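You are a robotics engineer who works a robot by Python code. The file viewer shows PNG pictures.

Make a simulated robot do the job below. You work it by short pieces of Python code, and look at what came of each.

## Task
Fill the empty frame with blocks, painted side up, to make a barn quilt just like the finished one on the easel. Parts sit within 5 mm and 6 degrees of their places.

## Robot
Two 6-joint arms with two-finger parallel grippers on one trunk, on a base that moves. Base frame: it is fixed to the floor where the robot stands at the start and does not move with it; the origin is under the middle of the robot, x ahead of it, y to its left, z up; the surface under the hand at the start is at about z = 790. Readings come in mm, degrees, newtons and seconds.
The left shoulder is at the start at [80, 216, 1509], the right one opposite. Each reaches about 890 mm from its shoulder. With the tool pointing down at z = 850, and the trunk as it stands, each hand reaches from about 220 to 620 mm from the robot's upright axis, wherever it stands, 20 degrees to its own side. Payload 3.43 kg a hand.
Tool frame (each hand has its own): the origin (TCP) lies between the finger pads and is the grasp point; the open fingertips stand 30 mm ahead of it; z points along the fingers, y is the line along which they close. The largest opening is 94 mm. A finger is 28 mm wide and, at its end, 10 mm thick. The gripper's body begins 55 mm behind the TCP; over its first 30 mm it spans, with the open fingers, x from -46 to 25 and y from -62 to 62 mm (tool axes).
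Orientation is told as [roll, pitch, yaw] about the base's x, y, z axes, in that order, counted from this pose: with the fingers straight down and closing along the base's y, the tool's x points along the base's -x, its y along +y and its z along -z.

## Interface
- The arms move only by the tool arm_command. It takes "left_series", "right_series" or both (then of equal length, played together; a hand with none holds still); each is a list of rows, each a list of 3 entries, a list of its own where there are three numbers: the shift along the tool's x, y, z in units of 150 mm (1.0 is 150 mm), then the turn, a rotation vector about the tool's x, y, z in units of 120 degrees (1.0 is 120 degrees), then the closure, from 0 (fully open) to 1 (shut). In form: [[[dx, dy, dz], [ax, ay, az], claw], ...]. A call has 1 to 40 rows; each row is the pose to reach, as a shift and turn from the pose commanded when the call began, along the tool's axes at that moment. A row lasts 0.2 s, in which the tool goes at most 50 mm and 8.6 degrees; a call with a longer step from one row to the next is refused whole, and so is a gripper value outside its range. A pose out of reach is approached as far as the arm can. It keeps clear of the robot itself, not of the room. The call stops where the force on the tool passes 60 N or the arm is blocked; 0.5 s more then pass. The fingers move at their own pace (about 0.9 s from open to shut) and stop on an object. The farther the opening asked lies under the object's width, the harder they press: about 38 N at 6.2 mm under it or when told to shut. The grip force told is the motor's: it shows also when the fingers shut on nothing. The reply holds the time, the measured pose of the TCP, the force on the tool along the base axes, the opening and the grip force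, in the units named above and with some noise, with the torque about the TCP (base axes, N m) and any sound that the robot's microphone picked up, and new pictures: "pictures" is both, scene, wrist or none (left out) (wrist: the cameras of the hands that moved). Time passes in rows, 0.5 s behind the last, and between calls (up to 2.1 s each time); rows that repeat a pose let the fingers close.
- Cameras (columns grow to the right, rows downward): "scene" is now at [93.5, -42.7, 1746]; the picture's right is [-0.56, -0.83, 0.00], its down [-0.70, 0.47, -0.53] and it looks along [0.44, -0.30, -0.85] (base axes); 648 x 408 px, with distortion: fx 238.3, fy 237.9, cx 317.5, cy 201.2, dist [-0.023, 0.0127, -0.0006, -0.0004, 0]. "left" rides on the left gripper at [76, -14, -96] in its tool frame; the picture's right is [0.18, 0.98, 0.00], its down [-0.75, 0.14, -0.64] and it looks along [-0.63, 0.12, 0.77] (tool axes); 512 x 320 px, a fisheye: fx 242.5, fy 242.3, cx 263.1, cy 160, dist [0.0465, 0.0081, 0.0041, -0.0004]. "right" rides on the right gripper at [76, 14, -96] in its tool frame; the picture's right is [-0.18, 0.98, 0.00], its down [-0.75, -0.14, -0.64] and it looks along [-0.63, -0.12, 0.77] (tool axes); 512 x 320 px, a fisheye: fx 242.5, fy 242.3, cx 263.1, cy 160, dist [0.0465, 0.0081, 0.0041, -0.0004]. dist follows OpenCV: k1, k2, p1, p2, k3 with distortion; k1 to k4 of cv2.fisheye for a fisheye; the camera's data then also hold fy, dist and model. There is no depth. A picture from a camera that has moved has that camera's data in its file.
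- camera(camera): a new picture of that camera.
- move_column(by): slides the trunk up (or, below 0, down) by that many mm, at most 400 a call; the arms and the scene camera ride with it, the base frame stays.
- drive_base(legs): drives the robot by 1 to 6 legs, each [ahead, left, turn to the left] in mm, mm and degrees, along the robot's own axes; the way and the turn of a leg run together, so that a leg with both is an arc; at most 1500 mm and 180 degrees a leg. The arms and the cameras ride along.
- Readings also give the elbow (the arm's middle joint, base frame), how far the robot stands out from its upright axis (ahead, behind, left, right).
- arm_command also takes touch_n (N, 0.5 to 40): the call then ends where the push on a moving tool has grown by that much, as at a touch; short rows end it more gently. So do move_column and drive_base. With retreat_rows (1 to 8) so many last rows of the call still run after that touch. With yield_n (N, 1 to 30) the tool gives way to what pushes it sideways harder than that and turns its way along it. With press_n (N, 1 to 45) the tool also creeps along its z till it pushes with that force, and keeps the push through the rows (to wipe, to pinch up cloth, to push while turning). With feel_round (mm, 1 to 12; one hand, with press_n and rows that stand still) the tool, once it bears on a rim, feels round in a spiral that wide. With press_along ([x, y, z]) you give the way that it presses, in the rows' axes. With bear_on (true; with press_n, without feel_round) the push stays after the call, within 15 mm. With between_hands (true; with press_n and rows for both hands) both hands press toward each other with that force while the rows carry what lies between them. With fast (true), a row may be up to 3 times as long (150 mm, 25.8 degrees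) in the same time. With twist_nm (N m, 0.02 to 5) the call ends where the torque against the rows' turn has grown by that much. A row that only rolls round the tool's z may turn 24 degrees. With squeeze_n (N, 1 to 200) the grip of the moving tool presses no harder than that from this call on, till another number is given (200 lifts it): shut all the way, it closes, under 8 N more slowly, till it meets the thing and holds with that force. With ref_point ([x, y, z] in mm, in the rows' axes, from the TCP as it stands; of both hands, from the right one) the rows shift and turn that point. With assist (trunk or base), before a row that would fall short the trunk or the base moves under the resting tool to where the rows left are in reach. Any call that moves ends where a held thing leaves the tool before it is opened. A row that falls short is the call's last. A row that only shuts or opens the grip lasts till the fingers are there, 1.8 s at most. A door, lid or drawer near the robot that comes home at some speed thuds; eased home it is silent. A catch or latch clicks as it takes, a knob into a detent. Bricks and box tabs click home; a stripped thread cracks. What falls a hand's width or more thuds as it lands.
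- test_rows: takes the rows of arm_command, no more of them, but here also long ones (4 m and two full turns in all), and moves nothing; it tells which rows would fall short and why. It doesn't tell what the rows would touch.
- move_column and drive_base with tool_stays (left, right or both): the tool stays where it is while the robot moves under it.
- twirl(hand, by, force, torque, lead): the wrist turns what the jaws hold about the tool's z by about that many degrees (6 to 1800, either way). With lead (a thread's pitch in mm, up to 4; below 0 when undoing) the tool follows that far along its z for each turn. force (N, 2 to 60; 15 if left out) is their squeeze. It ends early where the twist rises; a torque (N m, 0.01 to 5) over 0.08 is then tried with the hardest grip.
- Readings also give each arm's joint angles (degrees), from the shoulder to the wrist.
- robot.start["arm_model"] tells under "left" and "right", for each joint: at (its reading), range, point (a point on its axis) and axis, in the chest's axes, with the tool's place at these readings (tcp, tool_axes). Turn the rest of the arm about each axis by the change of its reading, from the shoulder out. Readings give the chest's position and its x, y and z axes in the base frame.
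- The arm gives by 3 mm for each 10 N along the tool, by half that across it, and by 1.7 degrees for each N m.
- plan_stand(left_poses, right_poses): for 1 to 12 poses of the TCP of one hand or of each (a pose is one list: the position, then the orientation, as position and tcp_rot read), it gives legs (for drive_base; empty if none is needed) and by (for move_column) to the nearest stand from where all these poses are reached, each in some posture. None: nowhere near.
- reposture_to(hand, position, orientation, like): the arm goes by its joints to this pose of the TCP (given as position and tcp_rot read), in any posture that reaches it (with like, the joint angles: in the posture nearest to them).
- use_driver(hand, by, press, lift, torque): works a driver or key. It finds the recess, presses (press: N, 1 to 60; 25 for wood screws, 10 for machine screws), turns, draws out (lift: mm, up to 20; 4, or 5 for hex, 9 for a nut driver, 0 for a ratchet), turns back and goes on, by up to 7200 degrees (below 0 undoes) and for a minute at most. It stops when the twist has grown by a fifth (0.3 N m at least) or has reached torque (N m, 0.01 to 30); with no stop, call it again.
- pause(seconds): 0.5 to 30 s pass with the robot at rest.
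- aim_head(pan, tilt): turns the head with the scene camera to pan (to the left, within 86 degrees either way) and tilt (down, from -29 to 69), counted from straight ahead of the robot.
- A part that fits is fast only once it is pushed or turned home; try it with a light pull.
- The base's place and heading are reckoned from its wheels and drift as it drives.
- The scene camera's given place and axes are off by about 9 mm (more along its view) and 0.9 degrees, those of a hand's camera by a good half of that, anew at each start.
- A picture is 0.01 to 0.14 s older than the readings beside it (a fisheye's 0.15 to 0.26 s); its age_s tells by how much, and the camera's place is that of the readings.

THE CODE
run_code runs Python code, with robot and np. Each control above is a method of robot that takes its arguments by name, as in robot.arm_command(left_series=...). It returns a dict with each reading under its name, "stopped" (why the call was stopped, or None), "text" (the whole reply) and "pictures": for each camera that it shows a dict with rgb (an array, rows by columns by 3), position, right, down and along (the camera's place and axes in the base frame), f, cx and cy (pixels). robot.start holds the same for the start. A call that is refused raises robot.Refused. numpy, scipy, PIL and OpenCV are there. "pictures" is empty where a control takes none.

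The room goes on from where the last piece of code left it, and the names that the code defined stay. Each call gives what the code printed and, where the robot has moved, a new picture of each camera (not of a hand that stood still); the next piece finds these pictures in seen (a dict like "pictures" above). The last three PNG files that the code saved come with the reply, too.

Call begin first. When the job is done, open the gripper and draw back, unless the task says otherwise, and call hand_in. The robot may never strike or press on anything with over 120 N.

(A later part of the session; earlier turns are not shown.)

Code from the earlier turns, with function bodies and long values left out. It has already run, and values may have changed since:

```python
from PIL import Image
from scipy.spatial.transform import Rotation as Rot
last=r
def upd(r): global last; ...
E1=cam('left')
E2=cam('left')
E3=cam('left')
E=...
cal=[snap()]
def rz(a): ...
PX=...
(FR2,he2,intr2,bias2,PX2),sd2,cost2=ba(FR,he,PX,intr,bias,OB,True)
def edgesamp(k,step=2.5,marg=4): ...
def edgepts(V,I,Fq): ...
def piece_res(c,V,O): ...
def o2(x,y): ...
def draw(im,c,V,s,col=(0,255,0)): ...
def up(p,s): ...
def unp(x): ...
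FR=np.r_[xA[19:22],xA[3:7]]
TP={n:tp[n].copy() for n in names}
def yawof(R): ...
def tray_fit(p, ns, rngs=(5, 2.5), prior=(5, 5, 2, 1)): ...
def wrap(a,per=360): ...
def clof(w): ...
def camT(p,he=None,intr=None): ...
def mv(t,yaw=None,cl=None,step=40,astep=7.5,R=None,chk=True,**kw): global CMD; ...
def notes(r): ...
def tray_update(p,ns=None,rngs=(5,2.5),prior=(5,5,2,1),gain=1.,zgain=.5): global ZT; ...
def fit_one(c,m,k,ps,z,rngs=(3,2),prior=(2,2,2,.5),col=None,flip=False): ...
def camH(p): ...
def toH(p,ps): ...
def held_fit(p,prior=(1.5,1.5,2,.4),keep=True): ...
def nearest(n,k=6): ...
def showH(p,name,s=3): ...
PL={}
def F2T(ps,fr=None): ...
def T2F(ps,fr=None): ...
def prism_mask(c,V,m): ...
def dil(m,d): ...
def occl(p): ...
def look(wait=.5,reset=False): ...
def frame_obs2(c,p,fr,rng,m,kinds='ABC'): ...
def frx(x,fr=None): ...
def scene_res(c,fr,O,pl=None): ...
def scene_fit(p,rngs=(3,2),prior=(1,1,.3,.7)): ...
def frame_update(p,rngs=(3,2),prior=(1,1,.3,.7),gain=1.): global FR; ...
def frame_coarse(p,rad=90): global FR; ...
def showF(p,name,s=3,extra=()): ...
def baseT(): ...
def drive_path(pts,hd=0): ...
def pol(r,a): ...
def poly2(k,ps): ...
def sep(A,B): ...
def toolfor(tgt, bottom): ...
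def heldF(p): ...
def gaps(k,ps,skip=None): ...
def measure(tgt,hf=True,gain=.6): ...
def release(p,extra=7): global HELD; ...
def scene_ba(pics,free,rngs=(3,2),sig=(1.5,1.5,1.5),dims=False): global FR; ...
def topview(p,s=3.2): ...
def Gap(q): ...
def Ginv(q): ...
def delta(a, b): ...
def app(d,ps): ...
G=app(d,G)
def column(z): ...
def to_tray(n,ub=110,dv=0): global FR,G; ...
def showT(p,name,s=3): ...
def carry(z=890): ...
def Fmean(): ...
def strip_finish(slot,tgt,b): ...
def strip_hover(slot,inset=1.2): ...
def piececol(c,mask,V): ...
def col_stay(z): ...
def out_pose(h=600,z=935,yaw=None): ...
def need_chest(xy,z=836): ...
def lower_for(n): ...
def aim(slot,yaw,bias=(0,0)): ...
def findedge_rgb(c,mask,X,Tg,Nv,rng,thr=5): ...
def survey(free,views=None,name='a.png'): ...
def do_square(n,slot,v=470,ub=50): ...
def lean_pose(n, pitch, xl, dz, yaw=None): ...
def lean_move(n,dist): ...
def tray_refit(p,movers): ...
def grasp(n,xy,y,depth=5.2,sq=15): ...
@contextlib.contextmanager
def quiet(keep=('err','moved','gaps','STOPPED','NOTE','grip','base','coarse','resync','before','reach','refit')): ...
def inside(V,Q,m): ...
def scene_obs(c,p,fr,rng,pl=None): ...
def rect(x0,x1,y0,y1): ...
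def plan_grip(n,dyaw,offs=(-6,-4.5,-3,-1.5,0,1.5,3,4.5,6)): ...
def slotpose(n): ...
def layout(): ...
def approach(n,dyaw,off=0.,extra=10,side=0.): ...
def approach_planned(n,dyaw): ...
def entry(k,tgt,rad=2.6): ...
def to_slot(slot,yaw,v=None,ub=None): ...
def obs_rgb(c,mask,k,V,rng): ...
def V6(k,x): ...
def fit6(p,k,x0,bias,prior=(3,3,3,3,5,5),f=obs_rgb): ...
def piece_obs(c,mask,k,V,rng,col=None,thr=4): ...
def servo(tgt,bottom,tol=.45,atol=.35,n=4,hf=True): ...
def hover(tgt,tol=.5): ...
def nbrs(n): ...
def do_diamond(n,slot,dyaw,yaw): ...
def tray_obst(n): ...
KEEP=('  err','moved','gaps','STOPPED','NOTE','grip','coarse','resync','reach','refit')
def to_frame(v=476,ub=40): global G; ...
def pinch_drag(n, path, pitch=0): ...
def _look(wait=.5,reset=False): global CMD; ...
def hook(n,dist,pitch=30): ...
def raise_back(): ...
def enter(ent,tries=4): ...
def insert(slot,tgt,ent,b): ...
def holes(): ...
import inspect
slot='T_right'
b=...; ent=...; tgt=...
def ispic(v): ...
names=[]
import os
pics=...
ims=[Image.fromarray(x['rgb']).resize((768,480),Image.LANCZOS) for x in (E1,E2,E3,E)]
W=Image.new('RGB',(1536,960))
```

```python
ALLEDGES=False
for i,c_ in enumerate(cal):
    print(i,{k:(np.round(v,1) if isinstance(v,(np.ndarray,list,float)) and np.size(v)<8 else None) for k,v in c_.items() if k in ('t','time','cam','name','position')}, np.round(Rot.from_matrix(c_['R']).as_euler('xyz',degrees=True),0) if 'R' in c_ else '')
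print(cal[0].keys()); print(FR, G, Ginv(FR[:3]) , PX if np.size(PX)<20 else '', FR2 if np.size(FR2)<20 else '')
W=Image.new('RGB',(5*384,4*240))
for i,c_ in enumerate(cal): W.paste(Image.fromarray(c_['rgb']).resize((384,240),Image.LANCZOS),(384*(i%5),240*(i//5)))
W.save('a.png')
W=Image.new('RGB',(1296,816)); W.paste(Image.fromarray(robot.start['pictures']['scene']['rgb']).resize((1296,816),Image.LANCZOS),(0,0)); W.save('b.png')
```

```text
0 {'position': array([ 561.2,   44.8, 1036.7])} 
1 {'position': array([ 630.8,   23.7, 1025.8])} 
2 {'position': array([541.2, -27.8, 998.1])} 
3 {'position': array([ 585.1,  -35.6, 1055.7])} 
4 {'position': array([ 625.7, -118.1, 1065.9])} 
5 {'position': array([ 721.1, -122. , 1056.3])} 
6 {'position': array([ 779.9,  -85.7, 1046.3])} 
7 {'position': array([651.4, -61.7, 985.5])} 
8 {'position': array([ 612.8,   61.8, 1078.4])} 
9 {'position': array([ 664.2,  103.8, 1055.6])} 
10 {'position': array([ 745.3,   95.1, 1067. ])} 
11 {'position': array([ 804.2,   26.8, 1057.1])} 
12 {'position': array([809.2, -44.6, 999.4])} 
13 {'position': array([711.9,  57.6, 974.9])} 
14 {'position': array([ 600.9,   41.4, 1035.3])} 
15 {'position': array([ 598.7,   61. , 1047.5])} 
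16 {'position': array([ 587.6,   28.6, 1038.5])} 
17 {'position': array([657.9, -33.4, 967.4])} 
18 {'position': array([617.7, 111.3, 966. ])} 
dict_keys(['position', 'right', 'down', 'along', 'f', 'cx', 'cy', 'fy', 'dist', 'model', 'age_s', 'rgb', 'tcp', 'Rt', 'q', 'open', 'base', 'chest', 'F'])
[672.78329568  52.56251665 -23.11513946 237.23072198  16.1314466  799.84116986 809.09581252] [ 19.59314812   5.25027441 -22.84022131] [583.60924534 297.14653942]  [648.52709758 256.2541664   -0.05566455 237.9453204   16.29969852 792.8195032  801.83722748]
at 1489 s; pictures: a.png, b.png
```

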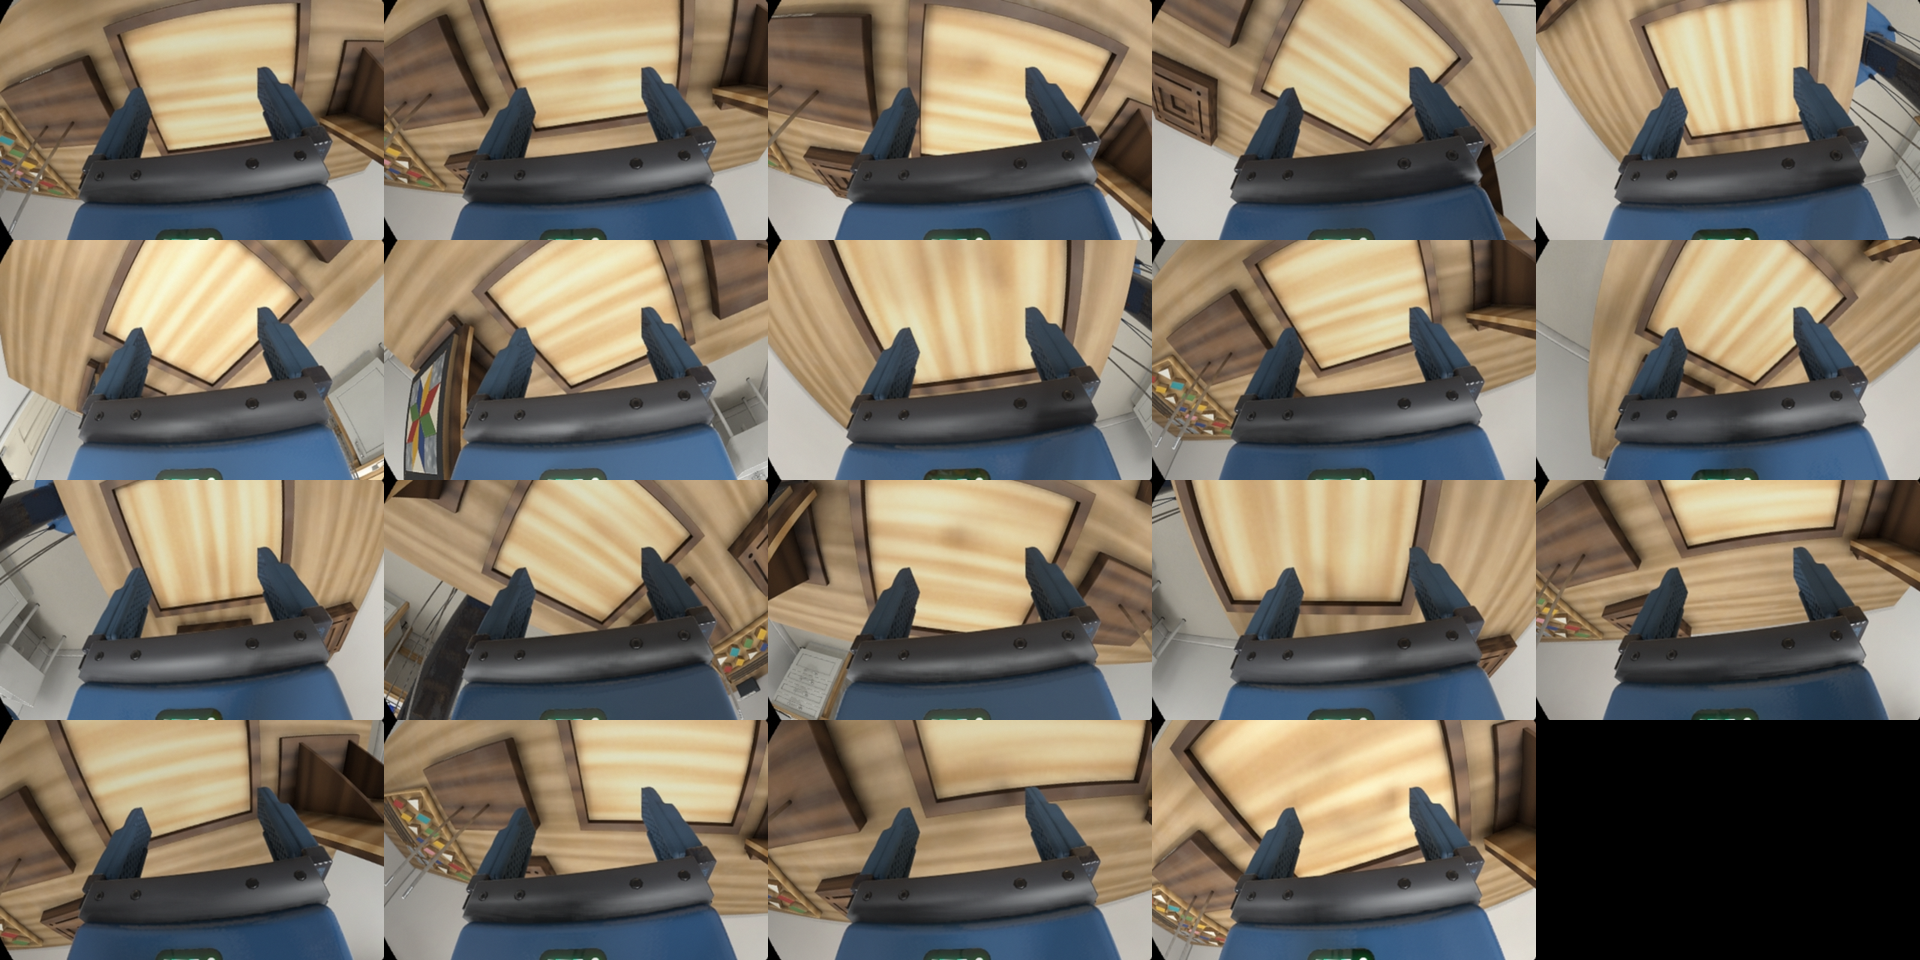

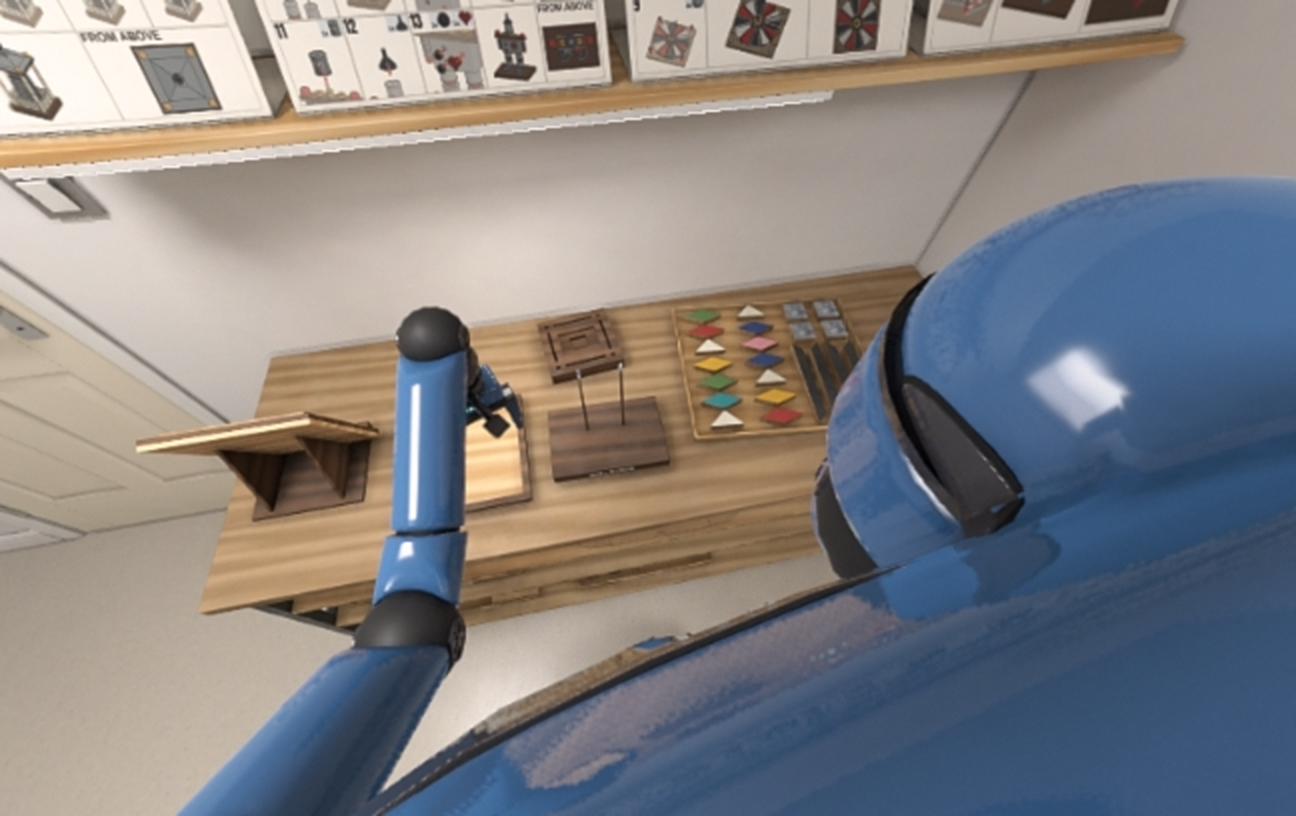

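```python
with quiet(KEEP+('held','before')):
    mv([*F2T([-45,-35,0])[:2],885],FR[2],cl=0,step=20); p1=look(); r1=frame_update(p1,(4,2),(2,2,.5,1))
    showF(p1,'b.png',3)
    mv([*F2T([0,-55,0])[:2],885],FR[2]+90,cl=0,step=20); p2=look(); r2=frame_update(p2,(4,2),(2,2,.5,1))
print(r1[2:],r2[2:])
Image.fromarray(p2['rgb']).resize((1536,960),Image.LANCZOS).save('a.png')
```

```text
(0.12694843982643553, 459) (0.11821625204315758, 380)
at 1494 s; pictures: scene, right, b.png, a.png
```

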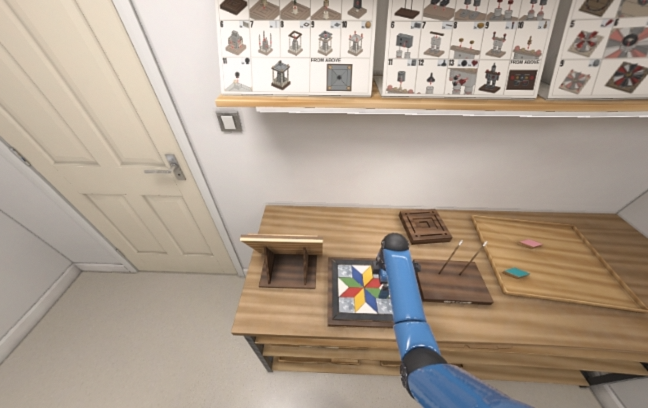

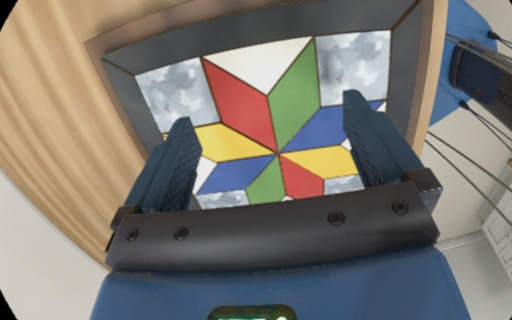

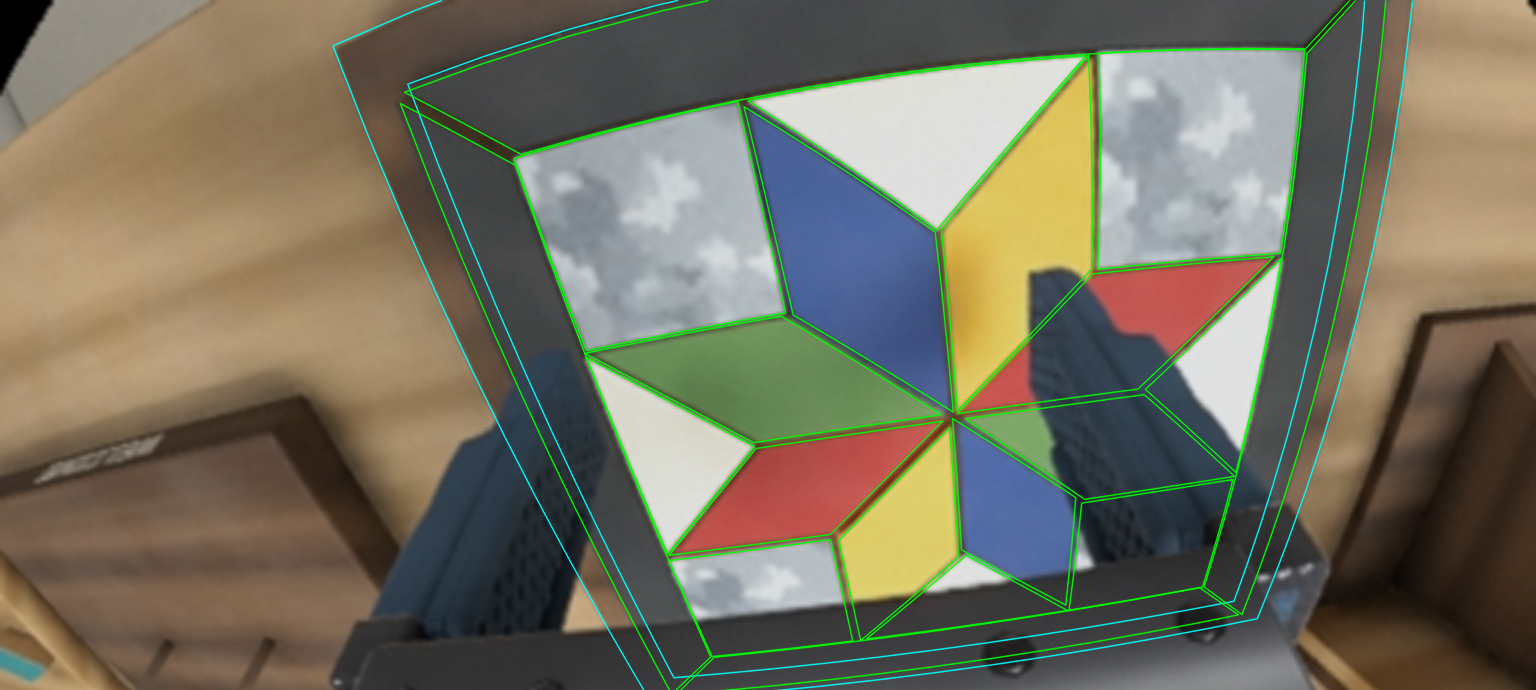

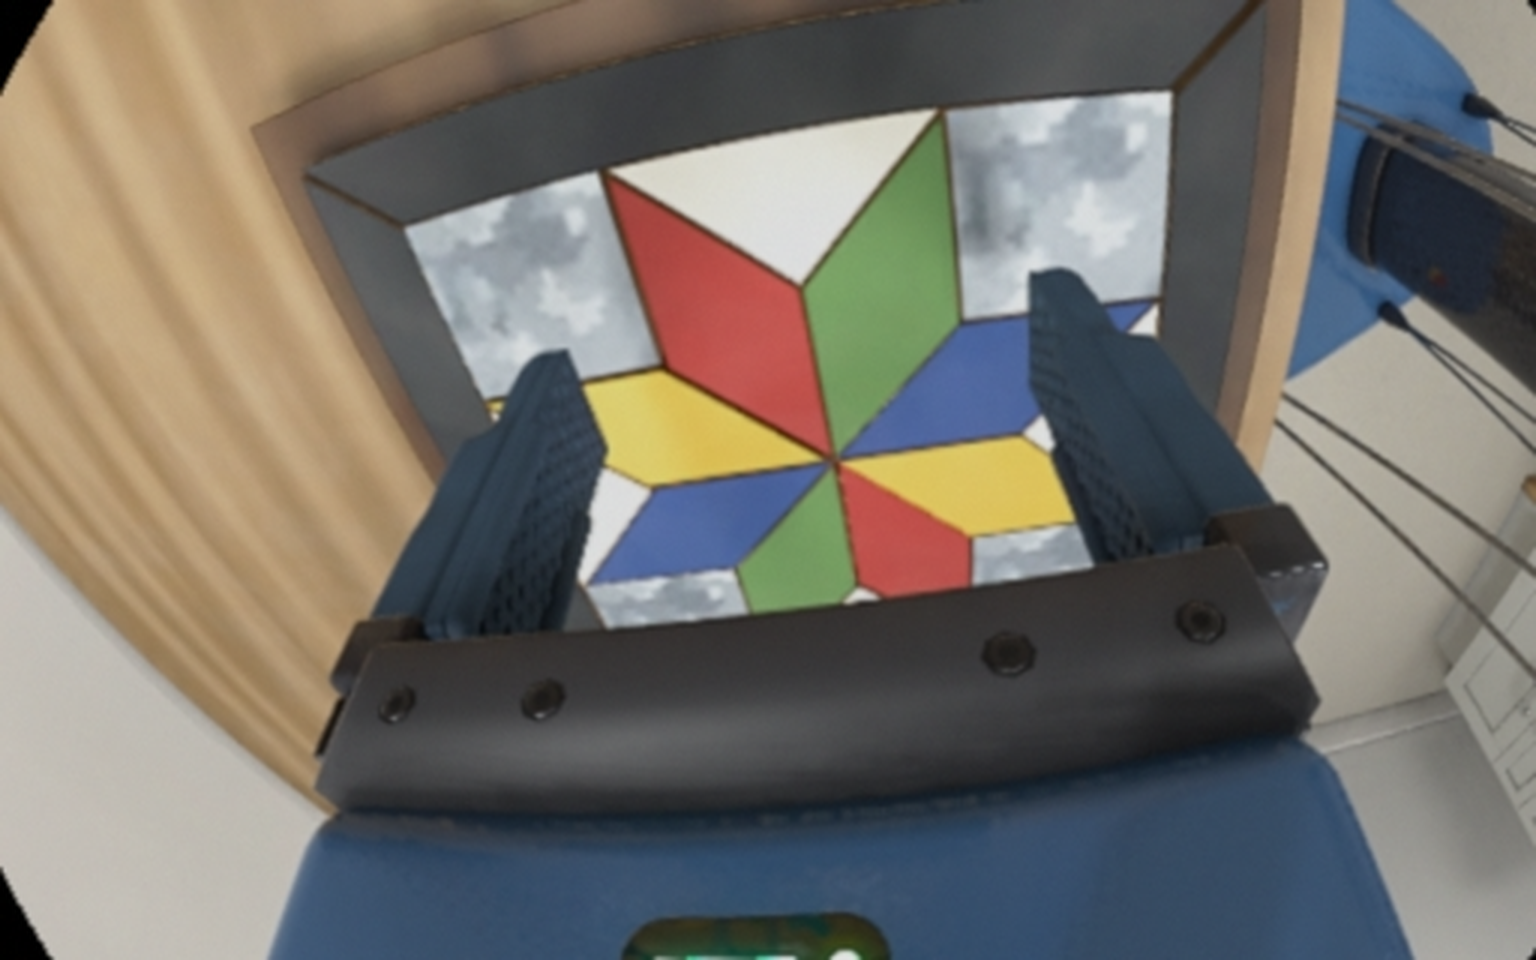

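```python
with quiet(KEEP):
    mv([*F2T([-40,-40,0])[:2],950],FR[2],cl=0,step=25)
    carry(950)
    b=baseT(); xy=b[:2]+rz(b[2])[:2,:2]@[370,-300]; mv([*xy,950],b[2],cl=0,step=25)
r=upd(robot.pause(seconds=2))
print(last['right_opening'],last['left_opening'],last['right_mean force'])
sc=robot.camera(camera='scene')['pictures']['scene']
Image.fromarray(sc['rgb'][180:380,200:648]).resize((1792,800),Image.LANCZOS).save('a.png')
print({k:np.round(v,1) for k,v in TP.items()})
```

```text
93.6 93.9 [-0.12, -0.03, -0.02]
{'teal': array([ 502.1, -556.4,   60.1]), 'pink': array([ 578.5, -748.5,   60.1])}
at 1501 s; pictures: scene, right, a.png
```

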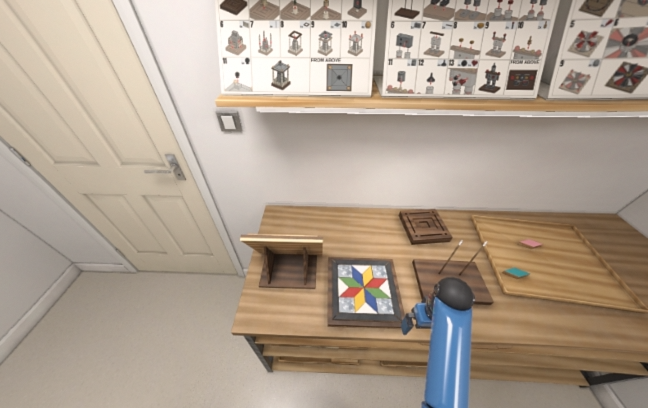

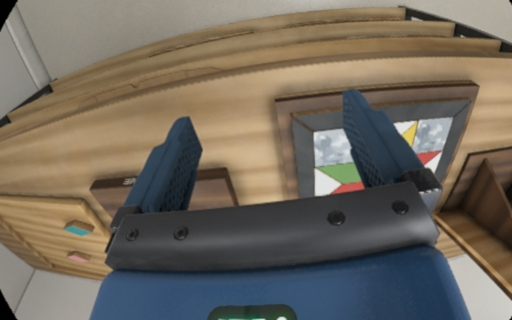

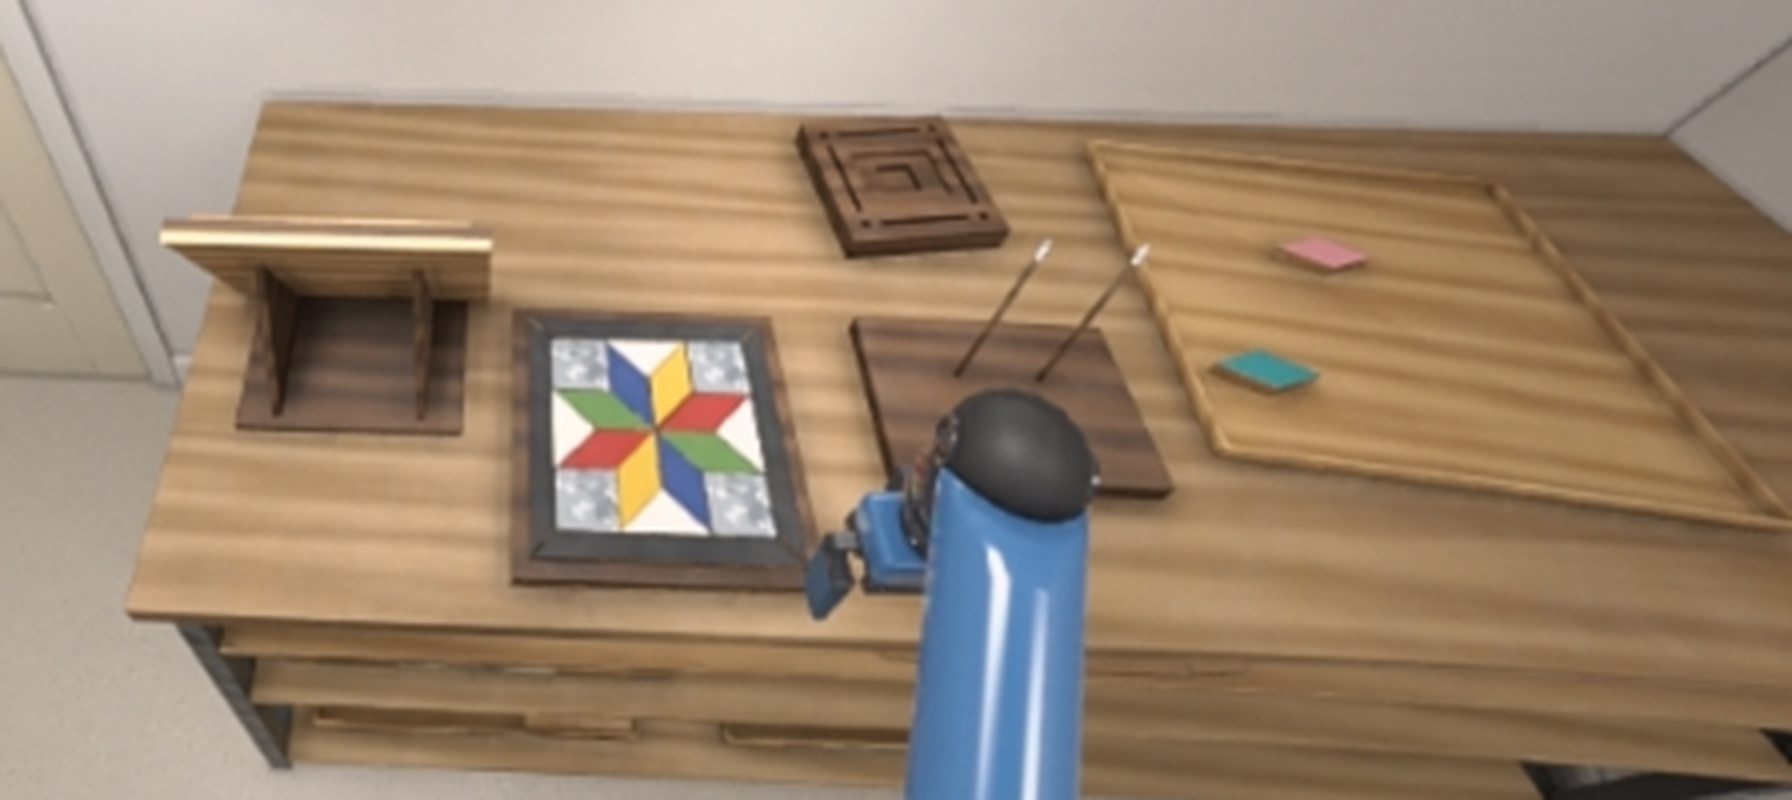

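Request:
hand_in()

```text
Handed in.
```

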